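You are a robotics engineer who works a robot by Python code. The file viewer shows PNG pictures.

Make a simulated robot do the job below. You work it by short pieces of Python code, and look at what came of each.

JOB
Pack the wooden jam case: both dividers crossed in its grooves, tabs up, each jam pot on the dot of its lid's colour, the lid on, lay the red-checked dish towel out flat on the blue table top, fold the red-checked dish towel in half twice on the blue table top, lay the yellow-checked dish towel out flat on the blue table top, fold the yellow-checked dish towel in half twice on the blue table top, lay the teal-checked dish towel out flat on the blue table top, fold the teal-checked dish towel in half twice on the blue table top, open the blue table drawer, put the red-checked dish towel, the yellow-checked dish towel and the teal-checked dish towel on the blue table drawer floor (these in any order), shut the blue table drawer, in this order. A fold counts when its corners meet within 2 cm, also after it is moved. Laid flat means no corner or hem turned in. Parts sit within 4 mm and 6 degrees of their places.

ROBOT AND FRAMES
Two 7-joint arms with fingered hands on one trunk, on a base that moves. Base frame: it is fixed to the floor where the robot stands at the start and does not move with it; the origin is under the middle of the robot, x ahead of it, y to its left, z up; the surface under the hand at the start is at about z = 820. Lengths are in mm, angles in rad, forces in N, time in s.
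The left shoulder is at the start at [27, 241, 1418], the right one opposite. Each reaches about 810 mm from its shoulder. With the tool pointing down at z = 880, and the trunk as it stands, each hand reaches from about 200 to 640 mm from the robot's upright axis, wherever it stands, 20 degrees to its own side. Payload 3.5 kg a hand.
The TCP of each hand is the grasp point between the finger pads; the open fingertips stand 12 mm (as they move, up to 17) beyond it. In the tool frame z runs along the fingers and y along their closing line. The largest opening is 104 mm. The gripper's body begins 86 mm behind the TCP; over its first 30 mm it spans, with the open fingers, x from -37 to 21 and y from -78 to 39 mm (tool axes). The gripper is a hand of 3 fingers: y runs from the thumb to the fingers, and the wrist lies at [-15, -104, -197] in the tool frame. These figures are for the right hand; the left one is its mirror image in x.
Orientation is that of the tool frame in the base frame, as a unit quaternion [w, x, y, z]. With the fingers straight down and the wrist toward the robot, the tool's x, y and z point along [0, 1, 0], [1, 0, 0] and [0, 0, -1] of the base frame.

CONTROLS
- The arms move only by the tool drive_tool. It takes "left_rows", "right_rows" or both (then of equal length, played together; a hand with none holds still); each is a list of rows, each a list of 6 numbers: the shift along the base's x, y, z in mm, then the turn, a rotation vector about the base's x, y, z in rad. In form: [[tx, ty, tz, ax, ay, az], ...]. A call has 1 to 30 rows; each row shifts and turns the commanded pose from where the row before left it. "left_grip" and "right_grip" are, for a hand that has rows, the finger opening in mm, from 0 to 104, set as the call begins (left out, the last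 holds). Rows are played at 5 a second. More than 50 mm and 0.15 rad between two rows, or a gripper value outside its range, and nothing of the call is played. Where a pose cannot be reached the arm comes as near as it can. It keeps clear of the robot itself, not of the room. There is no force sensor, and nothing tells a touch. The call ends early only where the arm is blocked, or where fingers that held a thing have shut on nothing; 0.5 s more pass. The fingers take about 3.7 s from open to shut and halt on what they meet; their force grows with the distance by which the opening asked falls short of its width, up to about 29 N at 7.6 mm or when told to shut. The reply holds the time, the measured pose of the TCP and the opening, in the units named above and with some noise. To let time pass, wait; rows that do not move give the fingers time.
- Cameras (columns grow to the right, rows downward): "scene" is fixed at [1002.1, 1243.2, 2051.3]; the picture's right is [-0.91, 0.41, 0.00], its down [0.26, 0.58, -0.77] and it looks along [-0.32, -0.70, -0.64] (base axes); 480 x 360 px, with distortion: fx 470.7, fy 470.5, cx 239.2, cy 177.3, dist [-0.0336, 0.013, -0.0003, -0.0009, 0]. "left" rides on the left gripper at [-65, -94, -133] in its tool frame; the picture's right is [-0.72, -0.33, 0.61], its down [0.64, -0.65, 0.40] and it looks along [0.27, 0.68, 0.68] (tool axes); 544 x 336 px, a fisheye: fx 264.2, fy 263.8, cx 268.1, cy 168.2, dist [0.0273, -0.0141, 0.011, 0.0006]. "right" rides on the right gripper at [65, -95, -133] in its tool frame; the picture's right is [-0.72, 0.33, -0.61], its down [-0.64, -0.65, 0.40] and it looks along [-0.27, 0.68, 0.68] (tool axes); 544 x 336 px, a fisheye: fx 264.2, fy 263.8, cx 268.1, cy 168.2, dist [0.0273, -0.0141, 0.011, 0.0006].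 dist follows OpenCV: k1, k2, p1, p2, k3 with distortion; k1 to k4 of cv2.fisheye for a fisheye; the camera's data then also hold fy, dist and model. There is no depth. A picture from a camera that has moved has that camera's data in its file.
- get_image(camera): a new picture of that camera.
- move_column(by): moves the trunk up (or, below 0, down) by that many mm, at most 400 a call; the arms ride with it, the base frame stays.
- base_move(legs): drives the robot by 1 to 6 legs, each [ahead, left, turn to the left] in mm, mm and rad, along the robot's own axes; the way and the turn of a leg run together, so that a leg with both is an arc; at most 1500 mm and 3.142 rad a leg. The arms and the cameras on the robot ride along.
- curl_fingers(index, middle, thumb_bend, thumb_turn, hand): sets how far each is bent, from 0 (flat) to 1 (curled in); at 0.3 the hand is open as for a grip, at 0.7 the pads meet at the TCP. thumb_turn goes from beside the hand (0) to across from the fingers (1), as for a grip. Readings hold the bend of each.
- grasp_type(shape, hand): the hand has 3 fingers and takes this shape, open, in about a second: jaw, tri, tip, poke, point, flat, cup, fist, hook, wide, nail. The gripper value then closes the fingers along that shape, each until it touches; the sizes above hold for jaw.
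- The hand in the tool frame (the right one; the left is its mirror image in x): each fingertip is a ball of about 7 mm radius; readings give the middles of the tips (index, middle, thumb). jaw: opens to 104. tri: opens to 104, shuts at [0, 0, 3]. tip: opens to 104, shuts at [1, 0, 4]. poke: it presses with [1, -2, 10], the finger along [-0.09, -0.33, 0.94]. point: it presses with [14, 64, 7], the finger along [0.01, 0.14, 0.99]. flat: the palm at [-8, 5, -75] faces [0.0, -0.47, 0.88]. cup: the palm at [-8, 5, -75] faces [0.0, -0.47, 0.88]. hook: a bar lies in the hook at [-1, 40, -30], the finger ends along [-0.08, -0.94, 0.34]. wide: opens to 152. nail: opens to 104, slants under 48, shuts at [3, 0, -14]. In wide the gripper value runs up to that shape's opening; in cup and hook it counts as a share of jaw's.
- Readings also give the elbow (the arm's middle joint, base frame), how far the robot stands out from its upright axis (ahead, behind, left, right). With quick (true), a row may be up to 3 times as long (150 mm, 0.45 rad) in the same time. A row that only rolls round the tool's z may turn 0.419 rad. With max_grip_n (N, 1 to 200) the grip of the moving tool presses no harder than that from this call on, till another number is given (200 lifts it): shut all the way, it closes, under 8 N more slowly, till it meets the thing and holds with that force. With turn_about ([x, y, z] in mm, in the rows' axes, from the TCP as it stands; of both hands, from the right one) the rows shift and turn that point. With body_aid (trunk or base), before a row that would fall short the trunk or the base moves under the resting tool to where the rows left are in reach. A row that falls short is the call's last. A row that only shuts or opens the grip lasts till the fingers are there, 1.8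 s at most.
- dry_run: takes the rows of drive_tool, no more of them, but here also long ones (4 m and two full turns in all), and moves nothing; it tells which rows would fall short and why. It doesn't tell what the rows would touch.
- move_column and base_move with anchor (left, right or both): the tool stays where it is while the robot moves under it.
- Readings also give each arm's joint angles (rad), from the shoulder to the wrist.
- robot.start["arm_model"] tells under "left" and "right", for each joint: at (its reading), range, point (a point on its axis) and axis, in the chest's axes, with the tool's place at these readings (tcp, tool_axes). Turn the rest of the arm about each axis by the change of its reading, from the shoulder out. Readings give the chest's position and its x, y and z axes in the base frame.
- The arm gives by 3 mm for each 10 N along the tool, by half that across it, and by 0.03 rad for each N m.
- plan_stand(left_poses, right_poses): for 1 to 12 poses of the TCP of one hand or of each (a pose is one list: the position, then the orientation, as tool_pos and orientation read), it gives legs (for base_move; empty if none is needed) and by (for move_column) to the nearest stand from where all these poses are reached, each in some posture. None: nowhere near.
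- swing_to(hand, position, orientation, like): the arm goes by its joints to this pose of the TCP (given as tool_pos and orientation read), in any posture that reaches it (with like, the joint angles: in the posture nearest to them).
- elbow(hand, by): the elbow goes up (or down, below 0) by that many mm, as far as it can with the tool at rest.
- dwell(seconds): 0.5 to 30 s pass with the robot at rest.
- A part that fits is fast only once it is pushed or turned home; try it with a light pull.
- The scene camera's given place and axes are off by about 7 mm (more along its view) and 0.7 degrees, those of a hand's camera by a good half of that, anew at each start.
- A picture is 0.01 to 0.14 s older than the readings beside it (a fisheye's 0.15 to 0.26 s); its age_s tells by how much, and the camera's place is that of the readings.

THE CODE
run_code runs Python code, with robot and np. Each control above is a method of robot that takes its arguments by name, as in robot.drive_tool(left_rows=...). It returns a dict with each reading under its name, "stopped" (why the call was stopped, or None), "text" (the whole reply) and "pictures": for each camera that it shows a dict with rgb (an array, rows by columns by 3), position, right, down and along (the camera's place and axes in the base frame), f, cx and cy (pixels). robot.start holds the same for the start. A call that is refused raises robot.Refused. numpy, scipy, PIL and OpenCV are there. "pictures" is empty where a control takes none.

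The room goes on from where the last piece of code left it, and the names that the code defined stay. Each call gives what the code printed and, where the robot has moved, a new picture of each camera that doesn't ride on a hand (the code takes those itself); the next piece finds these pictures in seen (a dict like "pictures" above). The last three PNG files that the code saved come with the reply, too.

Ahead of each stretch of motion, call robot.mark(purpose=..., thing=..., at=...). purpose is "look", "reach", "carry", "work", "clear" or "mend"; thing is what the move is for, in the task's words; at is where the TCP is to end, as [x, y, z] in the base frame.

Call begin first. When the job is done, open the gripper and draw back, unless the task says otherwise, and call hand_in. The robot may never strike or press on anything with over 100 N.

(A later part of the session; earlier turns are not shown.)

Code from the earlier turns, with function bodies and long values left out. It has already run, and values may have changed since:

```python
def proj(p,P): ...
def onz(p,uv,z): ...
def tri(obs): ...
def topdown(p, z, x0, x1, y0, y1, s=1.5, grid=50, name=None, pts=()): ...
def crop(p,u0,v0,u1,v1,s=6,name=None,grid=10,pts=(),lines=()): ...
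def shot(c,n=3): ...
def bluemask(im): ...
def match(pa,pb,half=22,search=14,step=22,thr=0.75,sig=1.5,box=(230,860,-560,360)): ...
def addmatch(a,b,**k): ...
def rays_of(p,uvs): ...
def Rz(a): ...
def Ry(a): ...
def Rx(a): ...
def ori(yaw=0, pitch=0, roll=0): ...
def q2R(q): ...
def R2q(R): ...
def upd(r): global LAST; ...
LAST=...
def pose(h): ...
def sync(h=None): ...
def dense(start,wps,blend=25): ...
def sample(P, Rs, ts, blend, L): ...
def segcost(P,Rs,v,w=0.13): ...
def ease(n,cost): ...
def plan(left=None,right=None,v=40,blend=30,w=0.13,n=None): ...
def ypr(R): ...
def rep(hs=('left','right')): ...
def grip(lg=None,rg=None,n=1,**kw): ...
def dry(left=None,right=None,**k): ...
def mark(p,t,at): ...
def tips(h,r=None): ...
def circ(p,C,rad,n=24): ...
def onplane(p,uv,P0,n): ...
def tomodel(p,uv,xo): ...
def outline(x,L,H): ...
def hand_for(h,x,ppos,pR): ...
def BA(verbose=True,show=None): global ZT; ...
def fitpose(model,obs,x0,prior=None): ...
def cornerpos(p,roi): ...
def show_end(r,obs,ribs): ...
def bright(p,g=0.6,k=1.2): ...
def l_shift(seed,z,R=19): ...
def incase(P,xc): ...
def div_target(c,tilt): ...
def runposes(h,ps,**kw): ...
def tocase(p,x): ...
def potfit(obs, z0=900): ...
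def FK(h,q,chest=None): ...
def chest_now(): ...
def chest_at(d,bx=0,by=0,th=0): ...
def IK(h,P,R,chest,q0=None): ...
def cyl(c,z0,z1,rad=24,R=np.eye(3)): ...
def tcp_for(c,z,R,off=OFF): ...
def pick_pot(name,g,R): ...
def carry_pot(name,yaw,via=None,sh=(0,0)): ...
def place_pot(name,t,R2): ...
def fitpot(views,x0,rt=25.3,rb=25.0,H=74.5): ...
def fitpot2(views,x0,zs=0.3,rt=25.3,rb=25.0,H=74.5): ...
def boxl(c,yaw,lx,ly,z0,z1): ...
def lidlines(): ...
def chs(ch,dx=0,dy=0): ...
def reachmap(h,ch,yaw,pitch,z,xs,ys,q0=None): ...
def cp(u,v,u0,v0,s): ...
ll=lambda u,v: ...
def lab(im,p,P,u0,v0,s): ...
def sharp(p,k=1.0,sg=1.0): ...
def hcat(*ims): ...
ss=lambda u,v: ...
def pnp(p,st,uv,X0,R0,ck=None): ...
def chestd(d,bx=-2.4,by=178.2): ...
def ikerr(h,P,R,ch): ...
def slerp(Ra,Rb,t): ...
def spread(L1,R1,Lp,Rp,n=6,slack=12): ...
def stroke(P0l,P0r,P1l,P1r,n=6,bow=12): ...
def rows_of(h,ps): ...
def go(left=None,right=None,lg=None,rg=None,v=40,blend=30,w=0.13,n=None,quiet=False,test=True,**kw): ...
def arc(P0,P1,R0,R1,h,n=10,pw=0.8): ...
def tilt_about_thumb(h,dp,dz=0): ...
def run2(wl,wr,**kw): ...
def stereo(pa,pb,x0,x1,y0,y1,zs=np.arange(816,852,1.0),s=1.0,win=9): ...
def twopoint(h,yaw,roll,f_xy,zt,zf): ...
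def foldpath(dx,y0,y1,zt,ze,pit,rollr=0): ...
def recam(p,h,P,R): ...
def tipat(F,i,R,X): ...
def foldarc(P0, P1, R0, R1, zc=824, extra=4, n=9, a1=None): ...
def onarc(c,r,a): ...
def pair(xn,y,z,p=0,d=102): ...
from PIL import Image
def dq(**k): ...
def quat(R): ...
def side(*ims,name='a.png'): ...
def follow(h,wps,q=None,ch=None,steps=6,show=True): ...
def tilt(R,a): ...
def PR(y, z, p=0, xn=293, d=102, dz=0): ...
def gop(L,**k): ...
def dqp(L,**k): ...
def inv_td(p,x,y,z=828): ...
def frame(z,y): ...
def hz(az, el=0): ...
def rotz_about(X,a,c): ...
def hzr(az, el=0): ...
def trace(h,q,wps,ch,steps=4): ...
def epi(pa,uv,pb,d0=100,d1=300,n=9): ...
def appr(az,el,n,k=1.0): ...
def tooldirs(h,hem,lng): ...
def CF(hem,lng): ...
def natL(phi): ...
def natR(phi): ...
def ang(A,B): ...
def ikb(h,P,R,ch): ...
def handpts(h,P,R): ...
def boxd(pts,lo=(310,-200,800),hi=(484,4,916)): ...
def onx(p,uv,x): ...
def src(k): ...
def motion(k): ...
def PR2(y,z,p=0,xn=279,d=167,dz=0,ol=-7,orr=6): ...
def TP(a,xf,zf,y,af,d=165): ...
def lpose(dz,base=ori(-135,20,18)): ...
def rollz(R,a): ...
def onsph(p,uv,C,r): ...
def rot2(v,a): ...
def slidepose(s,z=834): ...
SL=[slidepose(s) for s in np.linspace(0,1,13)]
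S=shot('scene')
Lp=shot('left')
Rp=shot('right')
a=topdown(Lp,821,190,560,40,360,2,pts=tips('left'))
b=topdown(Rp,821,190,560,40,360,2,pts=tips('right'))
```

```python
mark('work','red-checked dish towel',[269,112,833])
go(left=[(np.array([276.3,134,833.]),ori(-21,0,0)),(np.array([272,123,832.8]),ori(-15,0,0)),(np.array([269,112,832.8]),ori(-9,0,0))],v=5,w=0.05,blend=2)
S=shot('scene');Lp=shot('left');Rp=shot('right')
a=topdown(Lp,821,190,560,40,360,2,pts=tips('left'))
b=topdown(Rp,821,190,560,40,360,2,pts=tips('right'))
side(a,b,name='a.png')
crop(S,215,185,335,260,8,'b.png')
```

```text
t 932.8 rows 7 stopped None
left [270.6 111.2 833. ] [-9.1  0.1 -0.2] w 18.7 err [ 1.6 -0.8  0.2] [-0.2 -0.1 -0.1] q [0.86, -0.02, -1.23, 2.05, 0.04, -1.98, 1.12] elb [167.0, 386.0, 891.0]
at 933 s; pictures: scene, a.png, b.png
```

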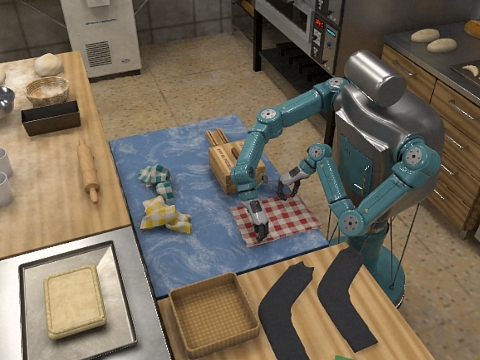

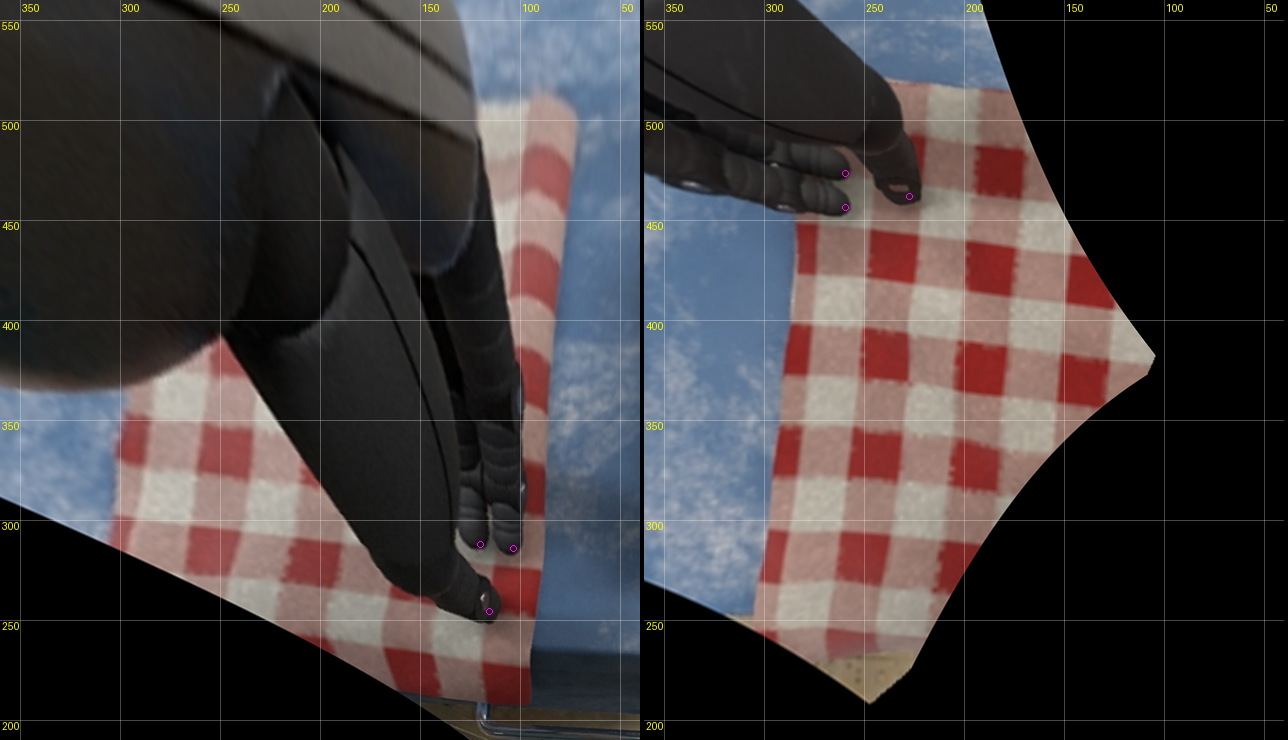

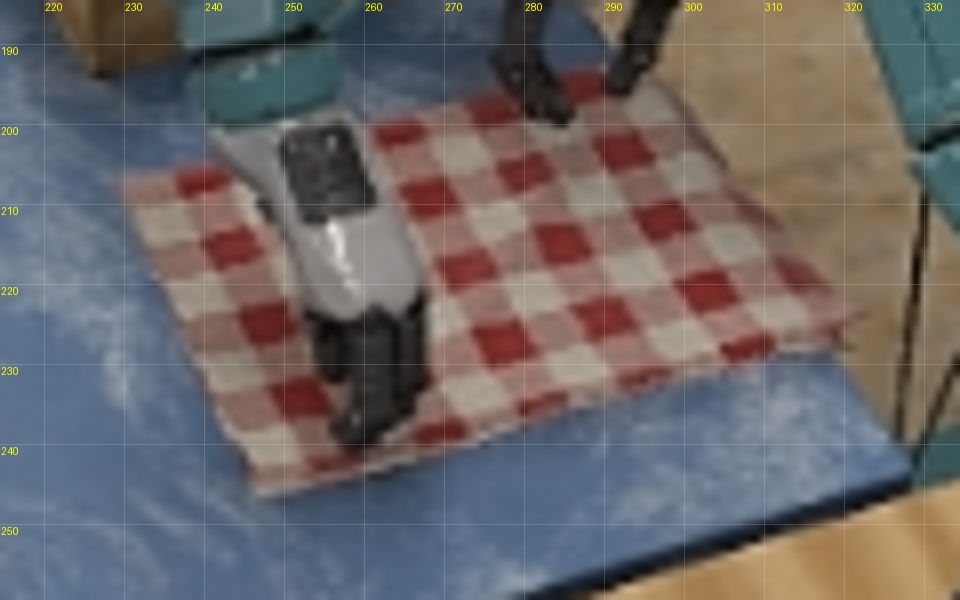

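```python
crop(S,300,205,330,235,20,'b.png')
```

```text
at 933 s; pictures: b.png
```

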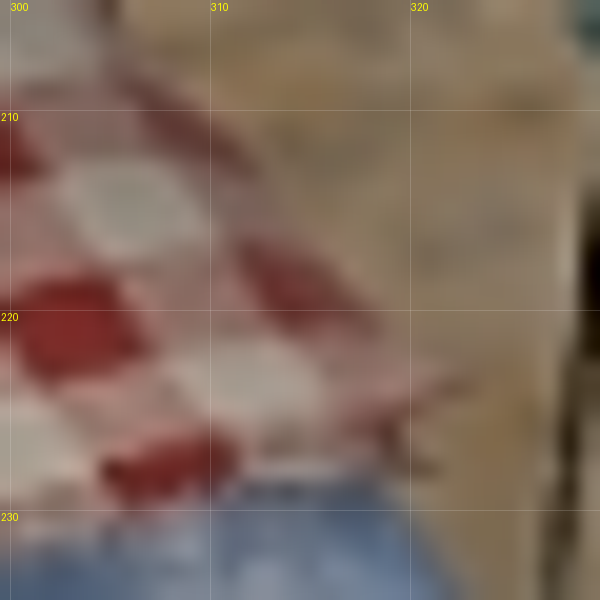

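```python
A=np.array
for bx in (-113,-200):
  ch=(chest_now()[0]+A([bx+113,0,0]),chest_now()[1])
  print('bx',bx)
  for ty,pt in ((20,60),(35,60),(45,60)):
    print(' toe',ty)
    Lw=[(A([266,125,865.]),ori(-10,3,0)),(A([225,250,875.]),ori(-15,25,0)),(A([185,310,845.]),ori(-ty-5,pt,0)),(A([235,290,820.]),ori(-ty-5,pt,0))]
    Rw=[(A([455,238,865.]),ori(85,0,0)),(A([380,140,900.]),ori(55,15,0)),(A([250,90,885.]),ori(35,35,0)),(A([175,92,845.]),ori(ty-5,pt,0)),(A([221,109,820.]),ori(ty-5,pt,0))]
    follow('left',Lw,ch=ch); follow('right',Rw,ch=ch)
print(robot.start['arm_model']['left'])
```

```text
bx -113
 toe 20
   [266. 125. 865.] [ 1.25  0.07 -1.46  2.16  0.42 -1.98  1.54] 0.0 [240. 414. 977.]
   [225. 250. 875.] [ 2.02 -0.37 -2.42  2.48  0.66 -1.98  2.87] 54.6 [ 247.  294. 1170.]
   [185. 310. 845.] [ 2.01 -0.37 -2.54  2.48  0.54 -1.98  2.87] 157.5 [ 249.  297. 1167.]
   [235. 290. 820.] [ 2.05 -0.37 -2.54  2.48  0.51 -1.98  2.87] 152.3 [ 247.  297. 1177.]
   [455. 238. 865.] [ 1.65  0.16 -1.59  1.1   1.87 -0.94 -0.66] 0.0 [ 278.  -78. 1088.]
   [380. 140. 900.] [ 1.58  0.79 -1.56  2.1   0.96 -0.7   0.57] 0.0 [ 207. -255. 1081.]
   [250.  90. 885.] [ 0.23  1.04 -0.88  2.48 -0.55 -0.51  1.25] 49.2 [   2. -310.  952.]
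   [175.  92. 845.] [-0.92 -0.01 -0.32  2.33 -0.35  0.45  0.04] 44.6 [-282.  -51.  968.]
   [221. 109. 820.] [-0.72 -0.06 -0.33  2.21 -0.36  0.36  0.05] 0.0 [-245.  -35.  920.]
 toe 35
   [266. 125. 865.] [ 1.25  0.07 -1.46  2.16  0.42 -1.98  1.54] 0.0 [240. 414. 977.]
   [225. 250. 875.] [ 2.02 -0.37 -2.42  2.48  0.66 -1.98  2.87] 54.6 [ 247.  294. 1170.]
   [185. 310. 845.] [ 1.21  1.07 -2.54  2.34 -1.75 -1.33  2.17] 151.9 [  96.  678. 1020.]
   [235. 290. 820.] [ 1.23  0.94 -2.43  2.21 -1.6  -1.31  2.23] 0.0 [ 128.  654. 1007.]
   [455. 238. 865.] [ 1.65  0.16 -1.59  1.1   1.87 -0.94 -0.66] 0.0 [ 278.  -78. 1088.]
   [380. 140. 900.] [ 1.58  0.79 -1.56  2.1   0.96 -0.7   0.57] 0.0 [ 207. -255. 1081.]
   [250.  90. 885.] [ 0.23  1.04 -0.88  2.48 -0.55 -0.51  1.25] 49.2 [   2. -310.  952.]
   [175.  92. 845.] [-0.8   0.3  -0.28  2.37 -0.36  0.36  0.28] 42.7 [-251. -144.  943.]
   [221. 109. 820.] [-0.58  0.27 -0.34  2.24 -0.37  0.28  0.31] 0.0 [-210. -133.  897.]
 toe 45
   [266. 125. 865.] [ 1.25  0.07 -1.46  2.16  0.42 -1.98  1.54] 0.0 [240. 414. 977.]
   [225. 250. 875.] [ 2.02 -0.37 -2.42  2.48  0.66 -1.98  2.87] 54.6 [ 247.  294. 1170.]
   [185. 310. 845.] [ 1.32  1.17 -2.54  2.3  -1.9  -1.13  2.4 ] 88.1 [  83.  692. 1045.]
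   [235. 290. 820.] [ 1.32  1.01 -2.43  2.15 -1.76 -1.14  2.45] 0.0 [ 122.  666. 1027.]
   [455. 238. 865.] [ 1.65  0.16 -1.59  1.1   1.87 -0.94 -0.66] 0.0 [ 278.  -78. 1088.]
   [380. 140. 900.] [ 1.58  0.79 -1.56  2.1   0.96 -0.7   0.57] 0.0 [ 207. -255. 1081.]
   [250.  90. 885.] [ 0.23  1.04 -0.88  2.48 -0.55 -0.51  1.25] 49.2 [   2. -310.  952.]
   [175.  92. 845.] [-0.71  0.5  -0.27  2.37 -0.36  0.36  0.44] 41.2 [-215. -200.  937.]
   [221. 109. 820.] [-0.47  0.47 -0.36  2.23 -0.37  0.29  0.48] 0.0 [-172. -189.  894.]
bx -200
 toe 20
   [266. 125. 865.] [ 0.99  0.02 -1.08  1.92  0.15 -1.85  1.  ] 0.0 [112. 400. 920.]
   [225. 250. 875.] [ 0.51  0.45 -0.94  2.48 -0.24 -1.52  0.79] 11.2 [-10. 529. 860.]
   [185. 310. 845.] [ 0.9   1.04 -1.97  2.3  -1.46 -1.27  2.02] 18.2 [ -7. 666. 982.]
   [235. 290. 820.] [ 0.95  0.91 -1.9   2.13 -1.36 -1.22  2.08] 0.0 [ 22. 641. 966.]
   [455. 238. 865.] [ 1.65 -0.23 -1.47  0.2   2.01 -1.14 -1.2 ] 25.0 [ 176.   36. 1092.]
   [380. 140. 900.] [ 1.65 -0.11 -0.43  0.06  1.19 -1.36 -1.06] 108.3 [ 190.  -16. 1113.]
   [250.  90. 885.] [ 1.18  0.15  1.82  0.06 -0.06 -1.69 -1.9 ] 240.7 [ 133. -131.  955.]
   [175.  92. 845.] [-0.67 -0.37 -0.13  2.29  1.81 -0.49 -2.16] 245.5 [-306.   51.  922.]
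   [221. 109. 820.] [-0.48 -0.37 -0.12  2.12  1.8  -0.43 -2.17] 0.0 [-264.   51.  888.]
 toe 35
   [266. 125. 865.] [ 0.99  0.02 -1.08  1.92  0.15 -1.85  1.  ] 0.0 [112. 400. 920.]
   [225. 250. 875.] [ 0.51  0.45 -0.94  2.48 -0.24 -1.52  0.79] 11.2 [-10. 529. 860.]
   [185. 310. 845.] [ 1.47  0.99 -2.54  2.24 -1.54 -1.27  2.35] 19.2 [  51.  664. 1048.]
   [235. 290. 820.] [ 1.44  0.84 -2.44  2.05 -1.44 -1.26  2.43] 0.0 [  83.  634. 1034.]
   [455. 238. 865.] [ 1.65 -0.23 -1.47  0.2   2.01 -1.14 -1.2 ] 25.0 [ 176.   36. 1092.]
   [380. 140. 900.] [ 1.65 -0.11 -0.43  0.06  1.19 -1.36 -1.06] 108.3 [ 190.  -16. 1113.]
   [250.  90. 885.] [ 1.18  0.15  1.82  0.06 -0.06 -1.69 -1.9 ] 240.7 [ 133. -131.  955.]
   [175.  92. 845.] [ 0.52 -0.09 -0.19  0.06  2.83 -1.98 -2.96] 240.7 [ 13. -29. 849.]
   [221. 109. 820.] [ 0.58 -0.1  -0.19  0.06  2.83 -1.87 -2.96] 192.5 [ 28. -25. 856.]
 toe 45
   [266. 125. 865.] [ 0.99  0.02 -1.08  1.92  0.15 -1.85  1.  ] 0.0 [112. 400. 920.]
   [225. 250. 875.] [ 0.51  0.45 -0.94  2.48 -0.24 -1.52  0.79] 11.2 [-10. 529. 860.]
   [185. 310. 845.] [ 1.44  1.11 -2.4   2.16 -1.78 -1.03  2.6 ] 19.3 [  24.  682. 1055.]
   [235. 290. 820.] [ 1.41  0.94 -2.32  1.97 -1.69 -1.04  2.66] 0.0 [  63.  652. 1038.]
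   [455. 238. 865.] [ 1.65 -0.23 -1.47  0.2   2.01 -1.14 -1.2 ] 25.0 [ 176.   36. 1092.]
   [380. 140. 900.] [ 1.65 -0.11 -0.43  0.06  1.19 -1.36 -1.06] 108.3 [ 190.  -16. 1113.]
   [250.  90. 885.] [ 1.18  0.15  1.82  0.06 -0.06 -1.69 -1.9 ] 240.7 [ 133. -131.  955.]
   [175.  92. 845.] [ 0.68 -0.02  2.54  0.06 -0.11 -1.98 -2.75] 237.4 [ 10. -71. 846.]
   [221. 109. 820.] [ 0.72 -0.03  2.54  0.06 -0.1  -1.93 -2.77] 188.4 [ 20. -67. 850.]
{'at': [0.75154, 0.69918, -0.95627, 2.38185, 0.46827, -1.79978, 1.17269], 'range': [[-1.15192, 2.96706], [-0.40143, 2.56563], [-2.56563, 2.56563], [0.03491, 2.51327], [-2.86234, 2.86234], [-2.00713, 2.00713], [-3.00197, 3.00197]], 'point': [[20.0, 173.5, 0.0], [20.0, 240.5, 0.0], [67.3, 298.7, -50.6], [200.0, 416.6, -168.4], [240.7, 336.4, -142.6], [270.7, 166.5, -64.6], [304.7, 166.6, -107.8]], 'axis': [[0.0, -1.0, 0.0], [0.7306, 0.0, 0.6828], [-0.5226, -0.6435, 0.5592], [-0.3436, -0.4413, -0.829], [-0.1584, 0.8973, -0.412], [-0.7245, -0.3891, -0.5689], [-0.6174, -0.0008, 0.7867]], 'slides': [False, False, False, False, False, False, False], 'tcp': [379.1, 151.6, -259.7], 'tool_axes': [[-0.0017, 1.0, -0.0003], [0.9998, 0.0017, 0.0196], [0.0196, -0.0003, -0.9998]]}
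at 933 s; pictures: none, as the robot has not moved
```

```python
ch0=chest_now()
def chs(dx,dy=0): return (ch0[0]+A([dx,dy,0]),ch0[1])
ty=20
Lw=[(A([272,120,862.]),ori(-10,0,0)),(A([330,230,885.]),ori(-18,18,0)),(A([385,312,885.]),ori(-25,40,0))]
Rw=[(A([460,240,862.]),ori(86,0,0)),(A([440,160,895.]),ori(50,15,0)),(A([385,98,885.]),ori(15,40,0))]
ql=follow('left',Lw); qr=follow('right',Rw)
print(dq(left=Lw,right=Rw,v=35))
for B in (200,220):
  for h,q,W,fin in (('left',ql,Lw,[(A([185,312,840.]),ori(-25,62,0)),(A([235,290,820.]),ori(-25,62,0))]),('right',qr,Rw,[(A([175,98,840.]),ori(15,62,0)),(A([221,109,820.]),ori(15,62,0))])):
    p=W[-1][0]-A([B,0,0])
    out=trace(h,q,[(p,W[-1][1])]+fin+[(fin[-1][0]+A([40,0,100]),ori(-25 if h=='left' else 15,50,0)),(fin[-1][0]+A([120,0,320]),ori(-25 if h=='left' else 15,35,0))],chs(-B))
    for o in out: print(B,h,o[0],round(o[1],1),o[2].round())
```

```text
[272. 120. 862.] [ 1.19  0.05 -1.38  2.11  0.41 -1.98  1.44] 0.0 [231. 409. 963.]
   [330. 230. 885.] [ 1.22  0.6  -1.41  2.43  0.2  -1.58  1.3 ] 0.0 [203. 568. 989.]
   [385. 312. 885.] [ 1.03  1.07 -1.41  2.35 -0.38 -0.85  1.5 ] 0.0 [ 103.  671. 1012.]
   [460. 240. 862.] [ 1.64  0.13 -1.58  1.04  1.88 -0.97 -0.72] 0.0 [ 278.  -70. 1085.]
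   [440. 160. 895.] [ 1.6   0.64 -1.57  1.86  0.96 -0.68  0.58] 0.0 [ 233. -218. 1080.]
   [385.  98. 885.] [ 0.95  0.75 -1.37  2.35 -0.41 -1.27  1.37] 0.0 [ 146. -246.  953.]
every row is in reach
200 left [ 0.73  0.95 -1.43  2.03 -1.4  -0.9   2.17] 0.0 [-122.  650.  955.]
200 left [ 0.8   0.8  -1.41  1.81 -1.4  -0.83  2.23] 0.0 [-92. 617. 935.]
200 left [ 1.2   0.9  -1.46  2.07 -0.53 -0.74  1.7 ] 0.0 [ -47.  639. 1014.]
200 left [ 2.07  0.73 -1.59  1.71  0.95 -0.71  0.92] 0.0 [   7.  602. 1194.]
200 right [ 0.74  0.72 -1.52  2.05 -1.23 -1.2   1.83] 0.0 [ -94. -238.  914.]
200 right [ 0.8   0.63 -1.5   1.86 -1.21 -1.12  1.93] 0.0 [ -74. -215.  910.]
200 right [ 1.09  0.69 -1.39  2.13 -0.5  -1.12  1.5 ] 0.0 [ -23. -231.  972.]
200 right [ 1.75  0.54 -1.15  1.8   0.62 -1.22  0.98] 0.0 [  51. -192. 1130.]
220 left [ 0.75  0.93 -1.4   1.98 -1.39 -0.86  2.2 ] 0.0 [-134.  644.  953.]
220 left [ 0.82  0.77 -1.4   1.75 -1.41 -0.79  2.27] 0.0 [-104.  610.  935.]
220 left [ 1.24  0.87 -1.47  1.99 -0.52 -0.69  1.72] 0.0 [ -57.  632. 1017.]
220 left [ 2.12  0.69 -1.69  1.61  1.   -0.63  0.9 ] 0.0 [  -9.  590. 1207.]
220 right [ 0.77  0.71 -1.5   2.01 -1.21 -1.16  1.85] 0.0 [-106. -235.  916.]
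220 right [ 0.82  0.61 -1.48  1.8  -1.2  -1.08  1.95] 0.0 [ -86. -210.  911.]
220 right [ 1.13  0.68 -1.39  2.05 -0.48 -1.07  1.52] 0.0 [ -36. -227.  976.]
220 right [ 1.78  0.52 -1.19  1.7   0.63 -1.15  0.96] 0.0 [  33. -187. 1136.]
at 933 s; pictures: scene
```

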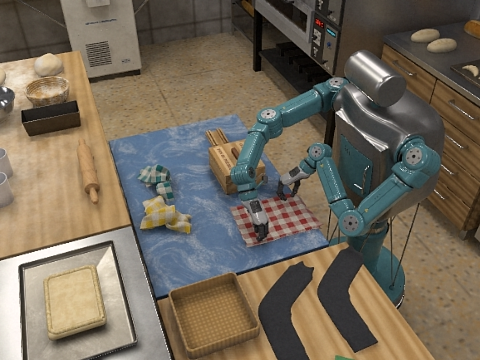

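```python
S=shot('scene')
for uv,z in (((465,232),0),((440,205),0),((383,38),900),((479,122),900),((430,80),900)):
    print(uv,z,onz(S,uv,z).round())
print({k:v for k,v in LAST.items() if 'stand' in k or 'base' in k})
crop(S,340,20,480,330,4,'b.png')
```

```text
(465, 232) 0 [-1034.    67.     0.]
(440, 205) 0 [-1064.  -178.     0.]
(383, 38) 900 [-880. -804.  900.]
(479, 122) 900 [-707.  107.  900.]
(430, 80) 900 [-775. -287.  900.]
{'stands out': [640.0, 240.0, 300.0, 300.0]}
at 933 s; pictures: b.png
```

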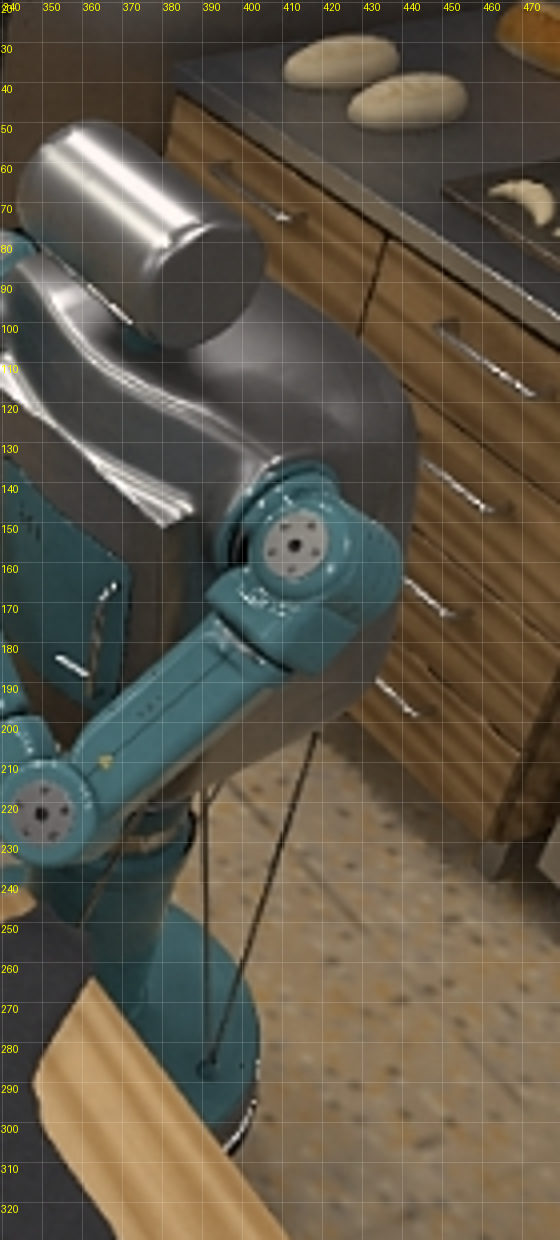

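```python
mark('reach','red-checked dish towel',[185,312,885])
go(left=Lw,right=Rw,lg=36,rg=36,v=35,blend=15)
r=upd(robot.base_move(legs=[[-200,0,0]])); sync(); print(r['stopped']); rep()
print([l for l in r['text'].split('\n') if 'base' in l])
S=shot('scene');Lp=shot('left');Rp=shot('right')
a=topdown(S,820,180,620,0,400,2,name='a.png')
side(Image.fromarray(Lp['rgb']),Image.fromarray(Rp['rgb']),name='b.png')
```

```text
t 936.0 rows 14 stopped None
left [386.3 310.9 883.6] [-25.   39.9  -0. ] w 37.2 err [ 1.3 -1.1 -1.4] [ 0.   0.1 -0. ] q [0.75, 1.01, -1.09, 2.35, -0.28, -0.79, 1.29] elb [81.0, 662.0, 976.0]
right [388.   96.2 883.3] [14.8 40.   0.2] w 33.4 err [ 3.  -1.8 -1.7] [ 0.2  0.1 -0.1] q [1.07, 0.77, -1.49, 2.34, -0.4, -1.3, 1.46] elb [161.0, -250.0, 972.0]
None
left [184.4 308.5 884. ] [-25.   39.9  -0. ] w 37.2 err [0. 0. 0.] [0. 0. 0.] q [0.75, 1.01, -1.09, 2.35, -0.28, -0.79, 1.29] elb [-120.0, 660.0, 976.0]
right [186.1  93.9 883.4] [14.7 39.9  0.2] w 33.4 err [0. 0. 0.] [0. 0. 0.] q [1.07, 0.77, -1.49, 2.34, -0.4, -1.3, 1.46] elb [-41.0, -252.0, 973.0]
[]
at 938 s; pictures: scene, a.png, b.png
```

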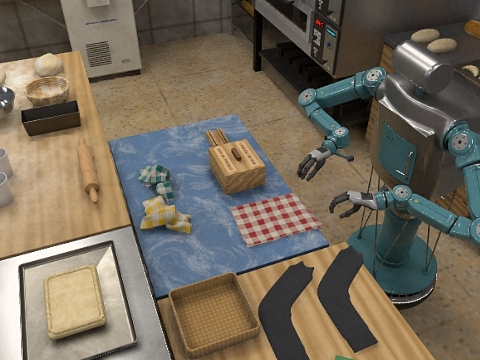

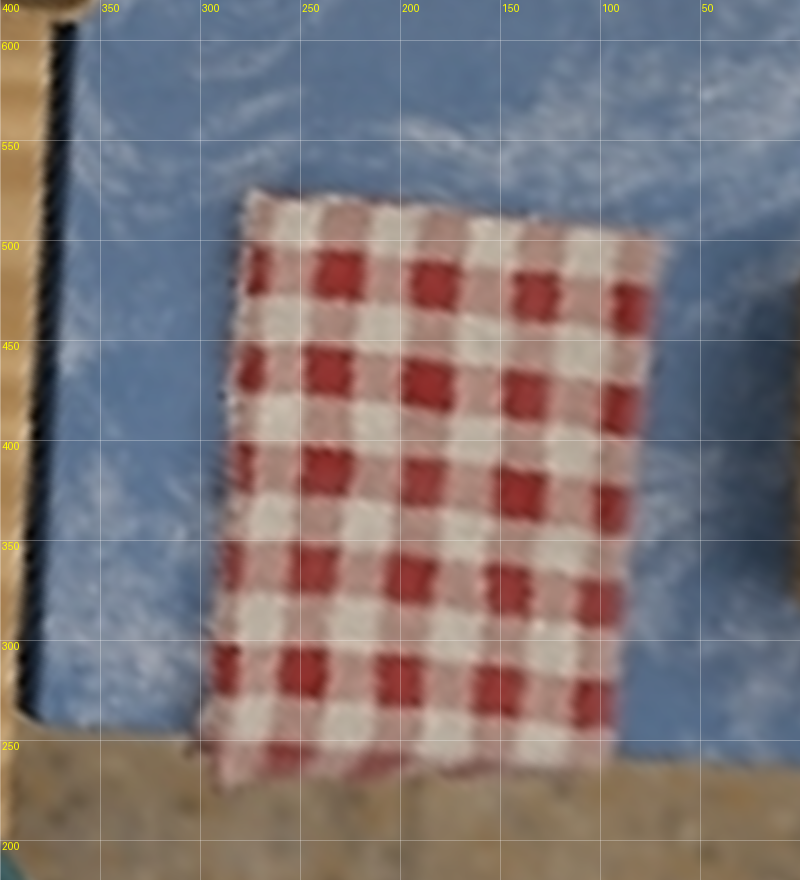

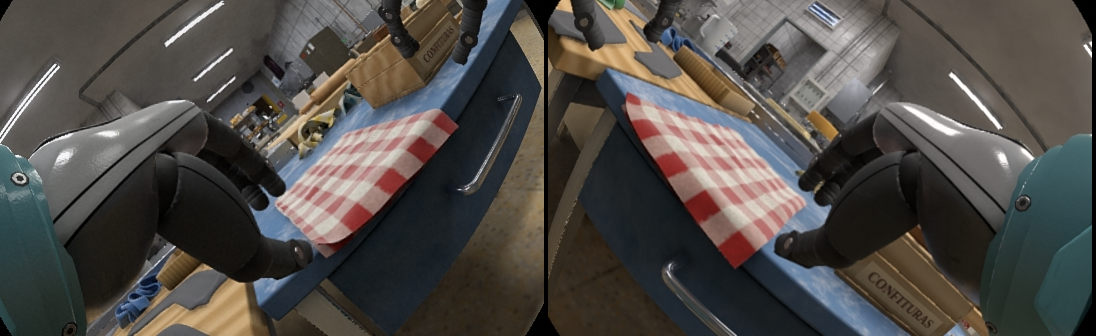

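```python
a=crop(Lp,270,190,380,280,7,None); b=crop(Lp,400,85,480,165,8,None)
side(a,b,name='a.png')
a=crop(Rp,55,70,145,170,7,None); b=crop(Rp,130,180,270,285,6,None)
side(a,b,name='b.png')
```

```text
at 938 s; pictures: a.png, b.png
```

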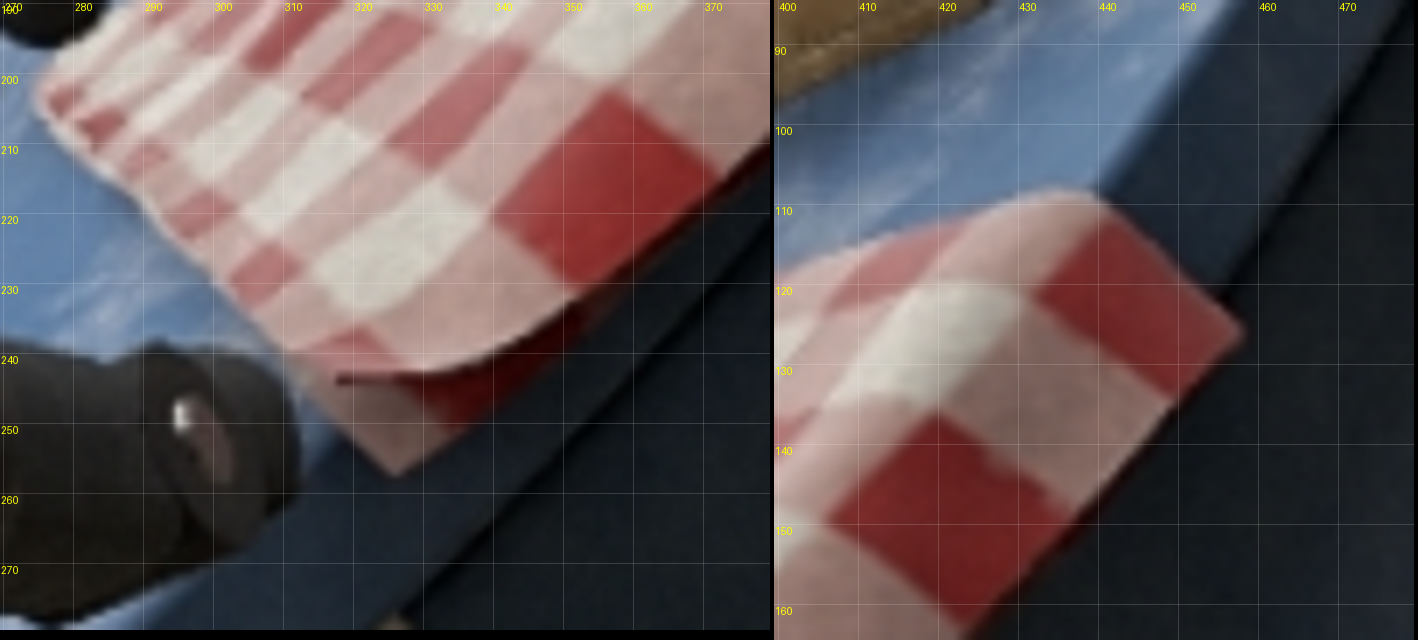

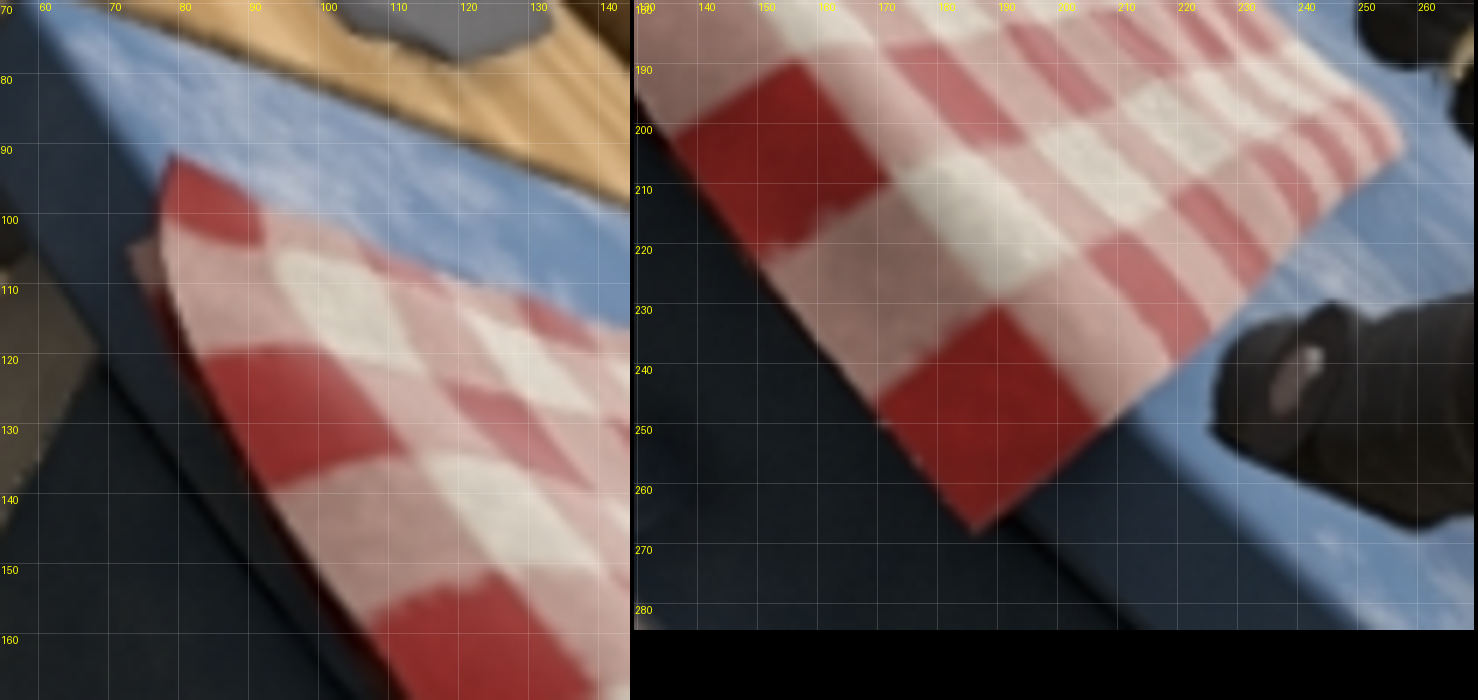

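```python
for nm,ul,ur in (('R tip',(458.3,125.5),(186.5,268.5)),('R check bot',(449.5,134.5),(169.5,248)),('R check top',(431.8,121.5),(190,230.3)),('R side top',(441,111.5),(207,250.5)),
                 ('L top tip',(317.5,244),(79,91.3)),('L bot tip',(326,257.7),(72.8,105)),('L top check',(352,231),(83,120.5)),('L top check2',(372.5,215),(93,139.5)),('L check in',(339.8,220.3),(101,119.5))):
    X,e=tri([(Lp,ul),(Rp,ur)]); print(nm,X.round(1),np.round(e,1))
for p,uvs in ((Lp,[(440,108),(450,93),(315,252),(300,268)]),(Rp,[(212,250),(235,273),(62,77),(75,96)])):
    print([onz(p,u,817.8).round(1) for u in uvs])
print(tips('left'),tips('right'))
```

```text
R tip [217.7  98.7 795.5] [[ 0.3  0.2]
 [ 0.3 -0.4]]
R check bot [215.3 121.6 800.7] [[ 0.4  0.3]
 [ 0.4 -0.4]]
R check top [229.6 119.4 820.2] [[ 0.3  0.3]
 [ 0.4 -0.4]]
R side top [231.   95.9 816.6] [[ 0.6  0.4]
 [ 0.6 -0.7]]
L top tip [226.4 298.8 833.2] [[-0. -0.]
 [-0.  0.]]
L bot tip [233.  301.2 814.7] [[ 0.  0.]
 [ 0. -0.]]
L top check [223.5 269.9 818.2] [[ 0.3  0.2]
 [ 0.2 -0.2]]
L top check2 [222.8 246.4 813.7] [[ 0.  0.]
 [ 0. -0.]]
L check in [244.9 266.5 824.3] [[ 0.1  0.1]
 [ 0.1 -0.1]]
[array([237.7,  87.2, 817.8]), array([237.7,  55. , 817.8]), array([251.5, 303.2, 817.8]), array([250.4, 323.8, 817.8])]
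[array([234.5,  92.7, 817.8]), array([230. ,  63.5, 817.8]), array([248.1, 355.5, 817.8]), array([244.8, 316.1, 817.8])]
[[201.38 293.52 896.69]
 [208.65 309.21 896.9 ]
 [168.12 315.43 864.92]] [[206.63 104.99 897.28]
 [210.42  89.13 896.77]
 [169.76  88.91 863.28]]
at 938 s; pictures: none, as the robot has not moved
```

```python
RL=ori(-20,70,0); RR=ori(10,70,0)
mark('reach','red-checked dish towel',[242,286,824])
Lw=[(A([186,304,846.]),ori(-21,62,0)),(A([205,298,825.]),RL),(A([241,286,823.]),RL)]
Rw=[(A([178,99,835.]),ori(11,62,0)),(A([192,104,811.]),RR),(A([229,110,810.]),RR)]
print(dq(left=Lw,right=Rw,v=20))
follow('left',Lw);follow('right',Rw)
go(left=Lw,right=Rw,lg=44,rg=44,v=18,blend=10)
print(tips('left'),tips('right'))
S=shot('scene');Lp=shot('left');Rp=shot('right')
side(crop(Lp,200,110,400,310,4,None),crop(Rp,140,110,340,310,4,None),name='a.png')
side(Image.fromarray(Lp['rgb']),Image.fromarray(Rp['rgb']),name='b.png')
```

```text
every row is in reach
   [186. 304. 846.] [ 0.38  0.82 -0.99  2.06 -1.4  -0.71  1.97] 0.0 [-173.  623.  907.]
   [205. 298. 825.] [ 0.43  0.71 -1.06  1.82 -1.73 -0.83  2.27] 0.0 [-158.  597.  889.]
   [241. 286. 823.] [ 0.51  0.63 -1.06  1.7  -1.72 -0.78  2.3 ] 0.0 [-135.  577.  882.]
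   [178.  99. 835.] [ 0.84  0.66 -1.65  2.02 -1.18 -1.35  1.82] 0.0 [ -73. -224.  916.]
   [192. 104. 811.] [ 0.81  0.56 -1.67  1.76 -1.36 -1.41  2.  ] 0.0 [ -71. -198.  900.]
   [229. 110. 810.] [ 0.86  0.51 -1.64  1.65 -1.32 -1.34  2.06] 0.0 [ -56. -185.  903.]
t 940.0 rows 9 stopped None
left [240.8 286.1 822.5] [-19.4  69.9  -0.7] w 43.5 err [-0.2  0.1 -0.5] [-0.2  0.2 -0. ] q [0.45, 0.61, -0.98, 1.7, -1.78, -0.72, 2.32] elb [-146.0, 570.0, 875.0]
right [228.4 109.9 809.7] [10.5 70.1 -0.1] w 40.3 err [-0.6 -0.1 -0.3] [-0.  -0.1  0.4] q [0.82, 0.51, -1.6, 1.65, -1.35, -1.31, 2.06] elb [-63.0, -185.0, 899.0]
[[251.09 276.29 848.74]
 [257.38 291.98 847.84]
 [234.18 288.07 793.82]] [[240.43 118.53 836.12]
 [243.76 101.25 835.11]
 [222.53 108.6  781.35]]
at 940 s; pictures: scene, a.png, b.png
```

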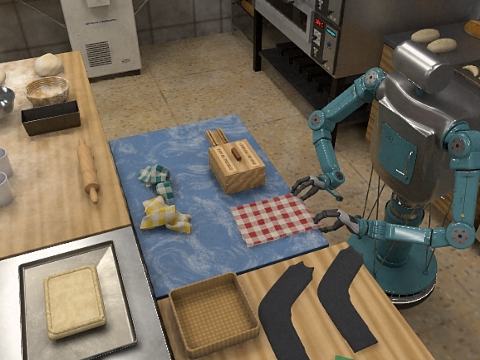

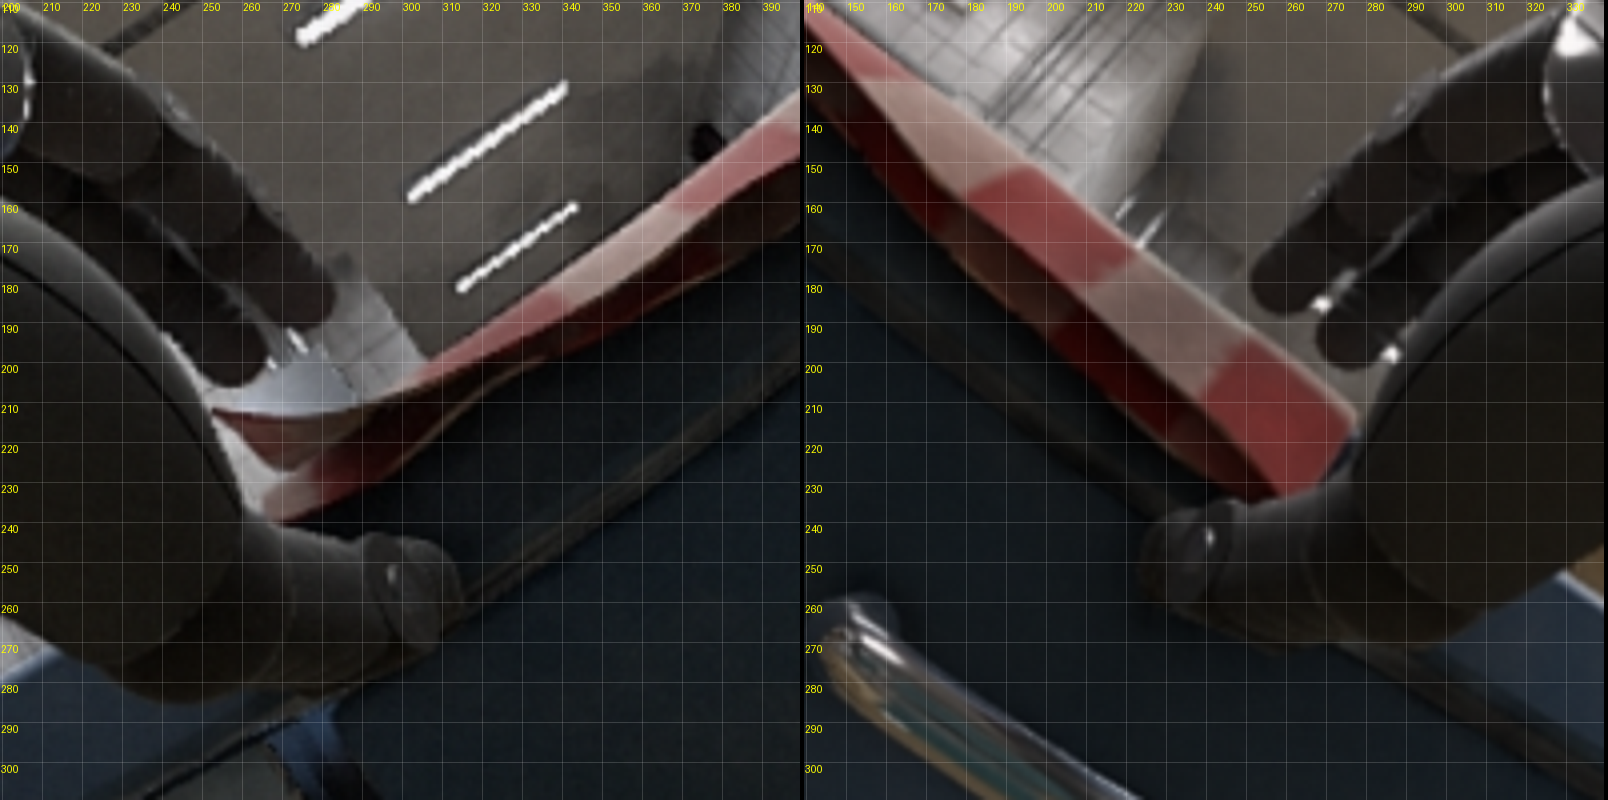

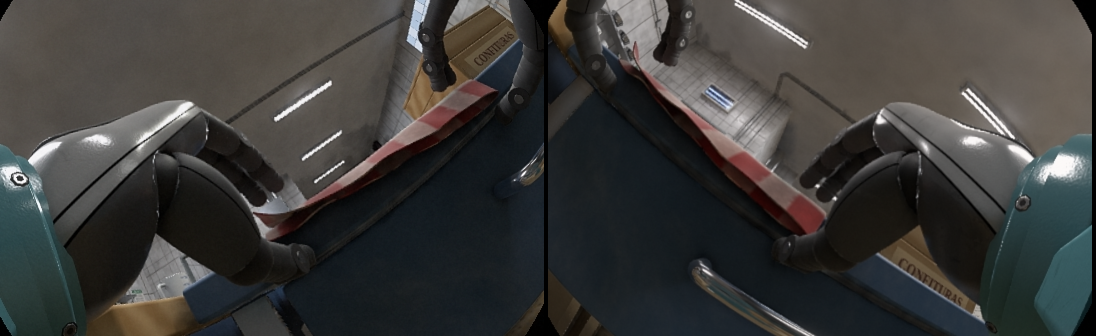

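```python
Lb=bright(Lp,0.5,1.0); Rb=bright(Rp,0.5,1.0)
side(crop(Lb,430,50,540,160,7,None,pts=tips('right')),crop(Rb,175,150,290,270,7,None,pts=tips('right')),name='a.png')
side(crop(Lb,240,170,350,280,7,None,pts=tips('left')),crop(Rb,25,20,135,130,7,None,pts=tips('left')),name='b.png')
```

```text
at 940 s; pictures: a.png, b.png
```

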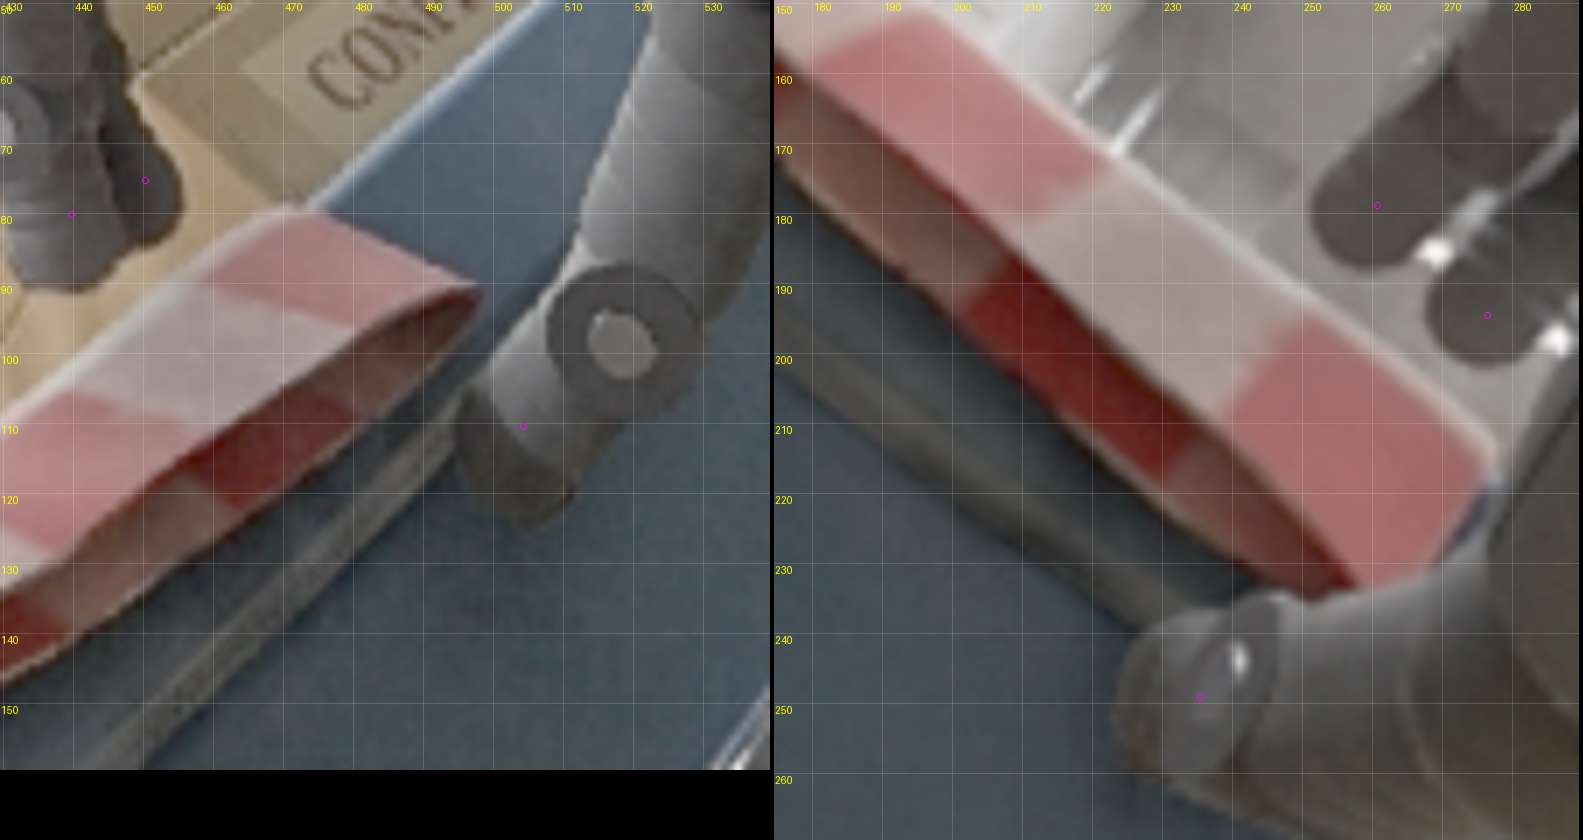

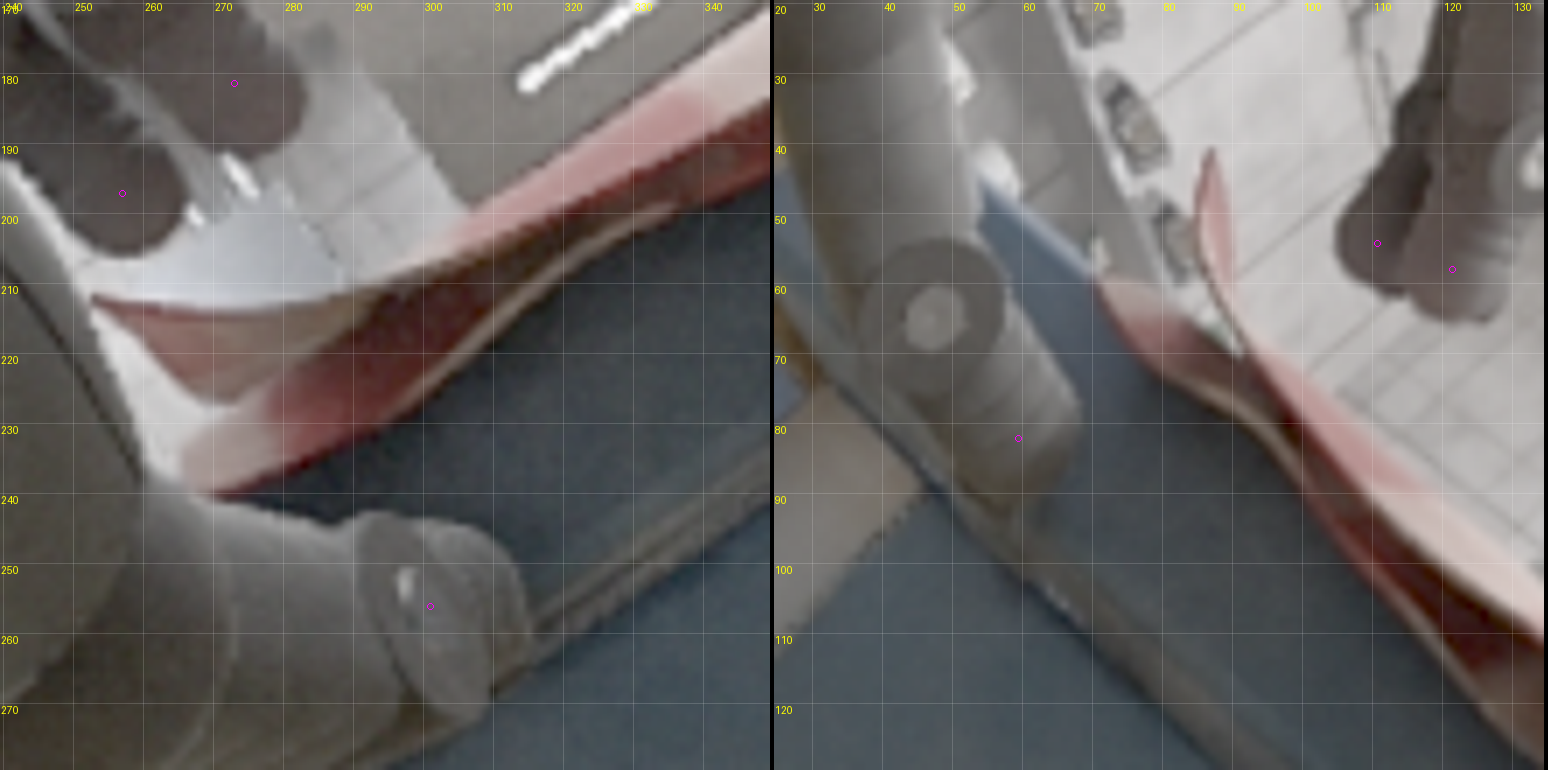

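```python
for nm,ul,ur in (('low1',(483,110.5),(229.5,219.3)),('low2',(463.5,122.3),(201,195.3)),('top1',(480,96),(238,211.5)),('top2',(459,112),(208,185)),('L low tip',(266,239.5),(70.5,61)),('L top tip',(252.8,212),(87,40.5))):
    X,e=tri([(Lp,ul),(Rp,ur)]); print(nm,X.round(1),np.round(e,1).ravel())
# lower edge near left thumb: intersect left-cam ray with right-cam curve
cur=np.array([(70.5,61),(73,66),(77,71.5),(83,75.5),(89,79),(94,83),(98,88.5),(103,96),(110,104),(118,113)])
def oncurve(p,uv,q,cur,d0=60,d1=330):
    P=np.array(epi(p,uv,None,d0,d1,540)); U=proj(q,P)
    C=np.concatenate([np.linspace(a,b,20) for a,b in zip(cur[:-1],cur[1:])])
    D=np.linalg.norm(U[:,None]-C[None],axis=2).min(1); i=D.argmin(); return P[i].round(1),round(D[i],1)
for uv in ((275,238.5),(285,234.5),(295,229.5),(305,221),(315,211.5),(325,204)):
    print(uv,oncurve(Lp,uv,Rp,cur))
print('table face', [onz(Lp,u,817.8).round(1) for u in ((477,77),(500,55))],[onz(Rp,u,817.8).round(1) for u in ((55,47),(68,58))])
```

```text
low1 [226.6 122.1 794.1] [-0.8 -1.4 -1.3  1.3]
low2 [227.  145.7 796.7] [-0.1 -0.2 -0.1  0.1]
top1 [219.6 121.2 801.4] [ 0.1  0.2  0.2 -0.2]
top2 [222.6 146.1 803.7] [-0.2 -0.3 -0.2  0.2]
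L low tip [238.1 300.6 813.8] [ 0.4  0.8  0.5 -0.5]
L top tip [227.9 297.4 831.4] [-0.5 -0.9 -0.5  0.5]
(275, 238.5) (array([237.6, 295.5, 811.8]), np.float64(0.1))
(285, 234.5) (array([241.1, 289.2, 811.1]), np.float64(0.2))
(295, 229.5) (array([232.5, 282.3, 808.8]), np.float64(0.2))
(305, 221) (array([232.1, 274.7, 809.6]), np.float64(0.2))
(315, 211.5) (array([233.2, 266.5, 811.1]), np.float64(0.1))
(325, 204) (array([228.3, 259.7, 810.5]), np.float64(0.9))
table face [array([238.6,  83.5, 817.8]), array([231.6,  41.1, 817.8])] [array([254.8, 343.3, 817.8]), array([252.9, 318.7, 817.8])]
at 940 s; pictures: none, as the robot has not moved
```

```python
go(left=[(A([244,286,827.]),RL),(A([244.5,286,848.]),RL)],right=[(A([232,105,812.]),RR),(A([231.5,106,835.]),RR)],v=7,blend=2)
Lp=shot('left');Rp=shot('right')
Lb=bright(Lp,0.5,1.0); Rb=bright(Rp,0.5,1.0)
side(crop(Lb,420,40,540,160,6,None,pts=tips('right')),crop(Rb,175,160,295,280,6,None,pts=tips('right')),name='a.png')
side(crop(Lb,235,165,355,285,6,None,pts=tips('left')),crop(Rb,20,15,140,135,6,None,pts=tips('left')),name='b.png')
```

```text
t 941.6 rows 6 stopped None
left [244.  285.8 847.8] [-19.3  69.6  -0.8] w 43.5 err [-0.5 -0.2 -0.2] [-0.1  0.4 -0. ] q [0.45, 0.62, -0.93, 1.79, -1.68, -0.67, 2.21] elb [-146.0, 575.0, 877.0]
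right [231.4 105.7 835. ] [10.4 70.  -0.2] w 40.3 err [-0.1 -0.3  0. ] [-0.1 -0.   0.3] q [0.86, 0.56, -1.59, 1.75, -1.3, -1.3, 1.99] elb [-57.0, -197.0, 909.0]
at 942 s; pictures: scene, a.png, b.png
```

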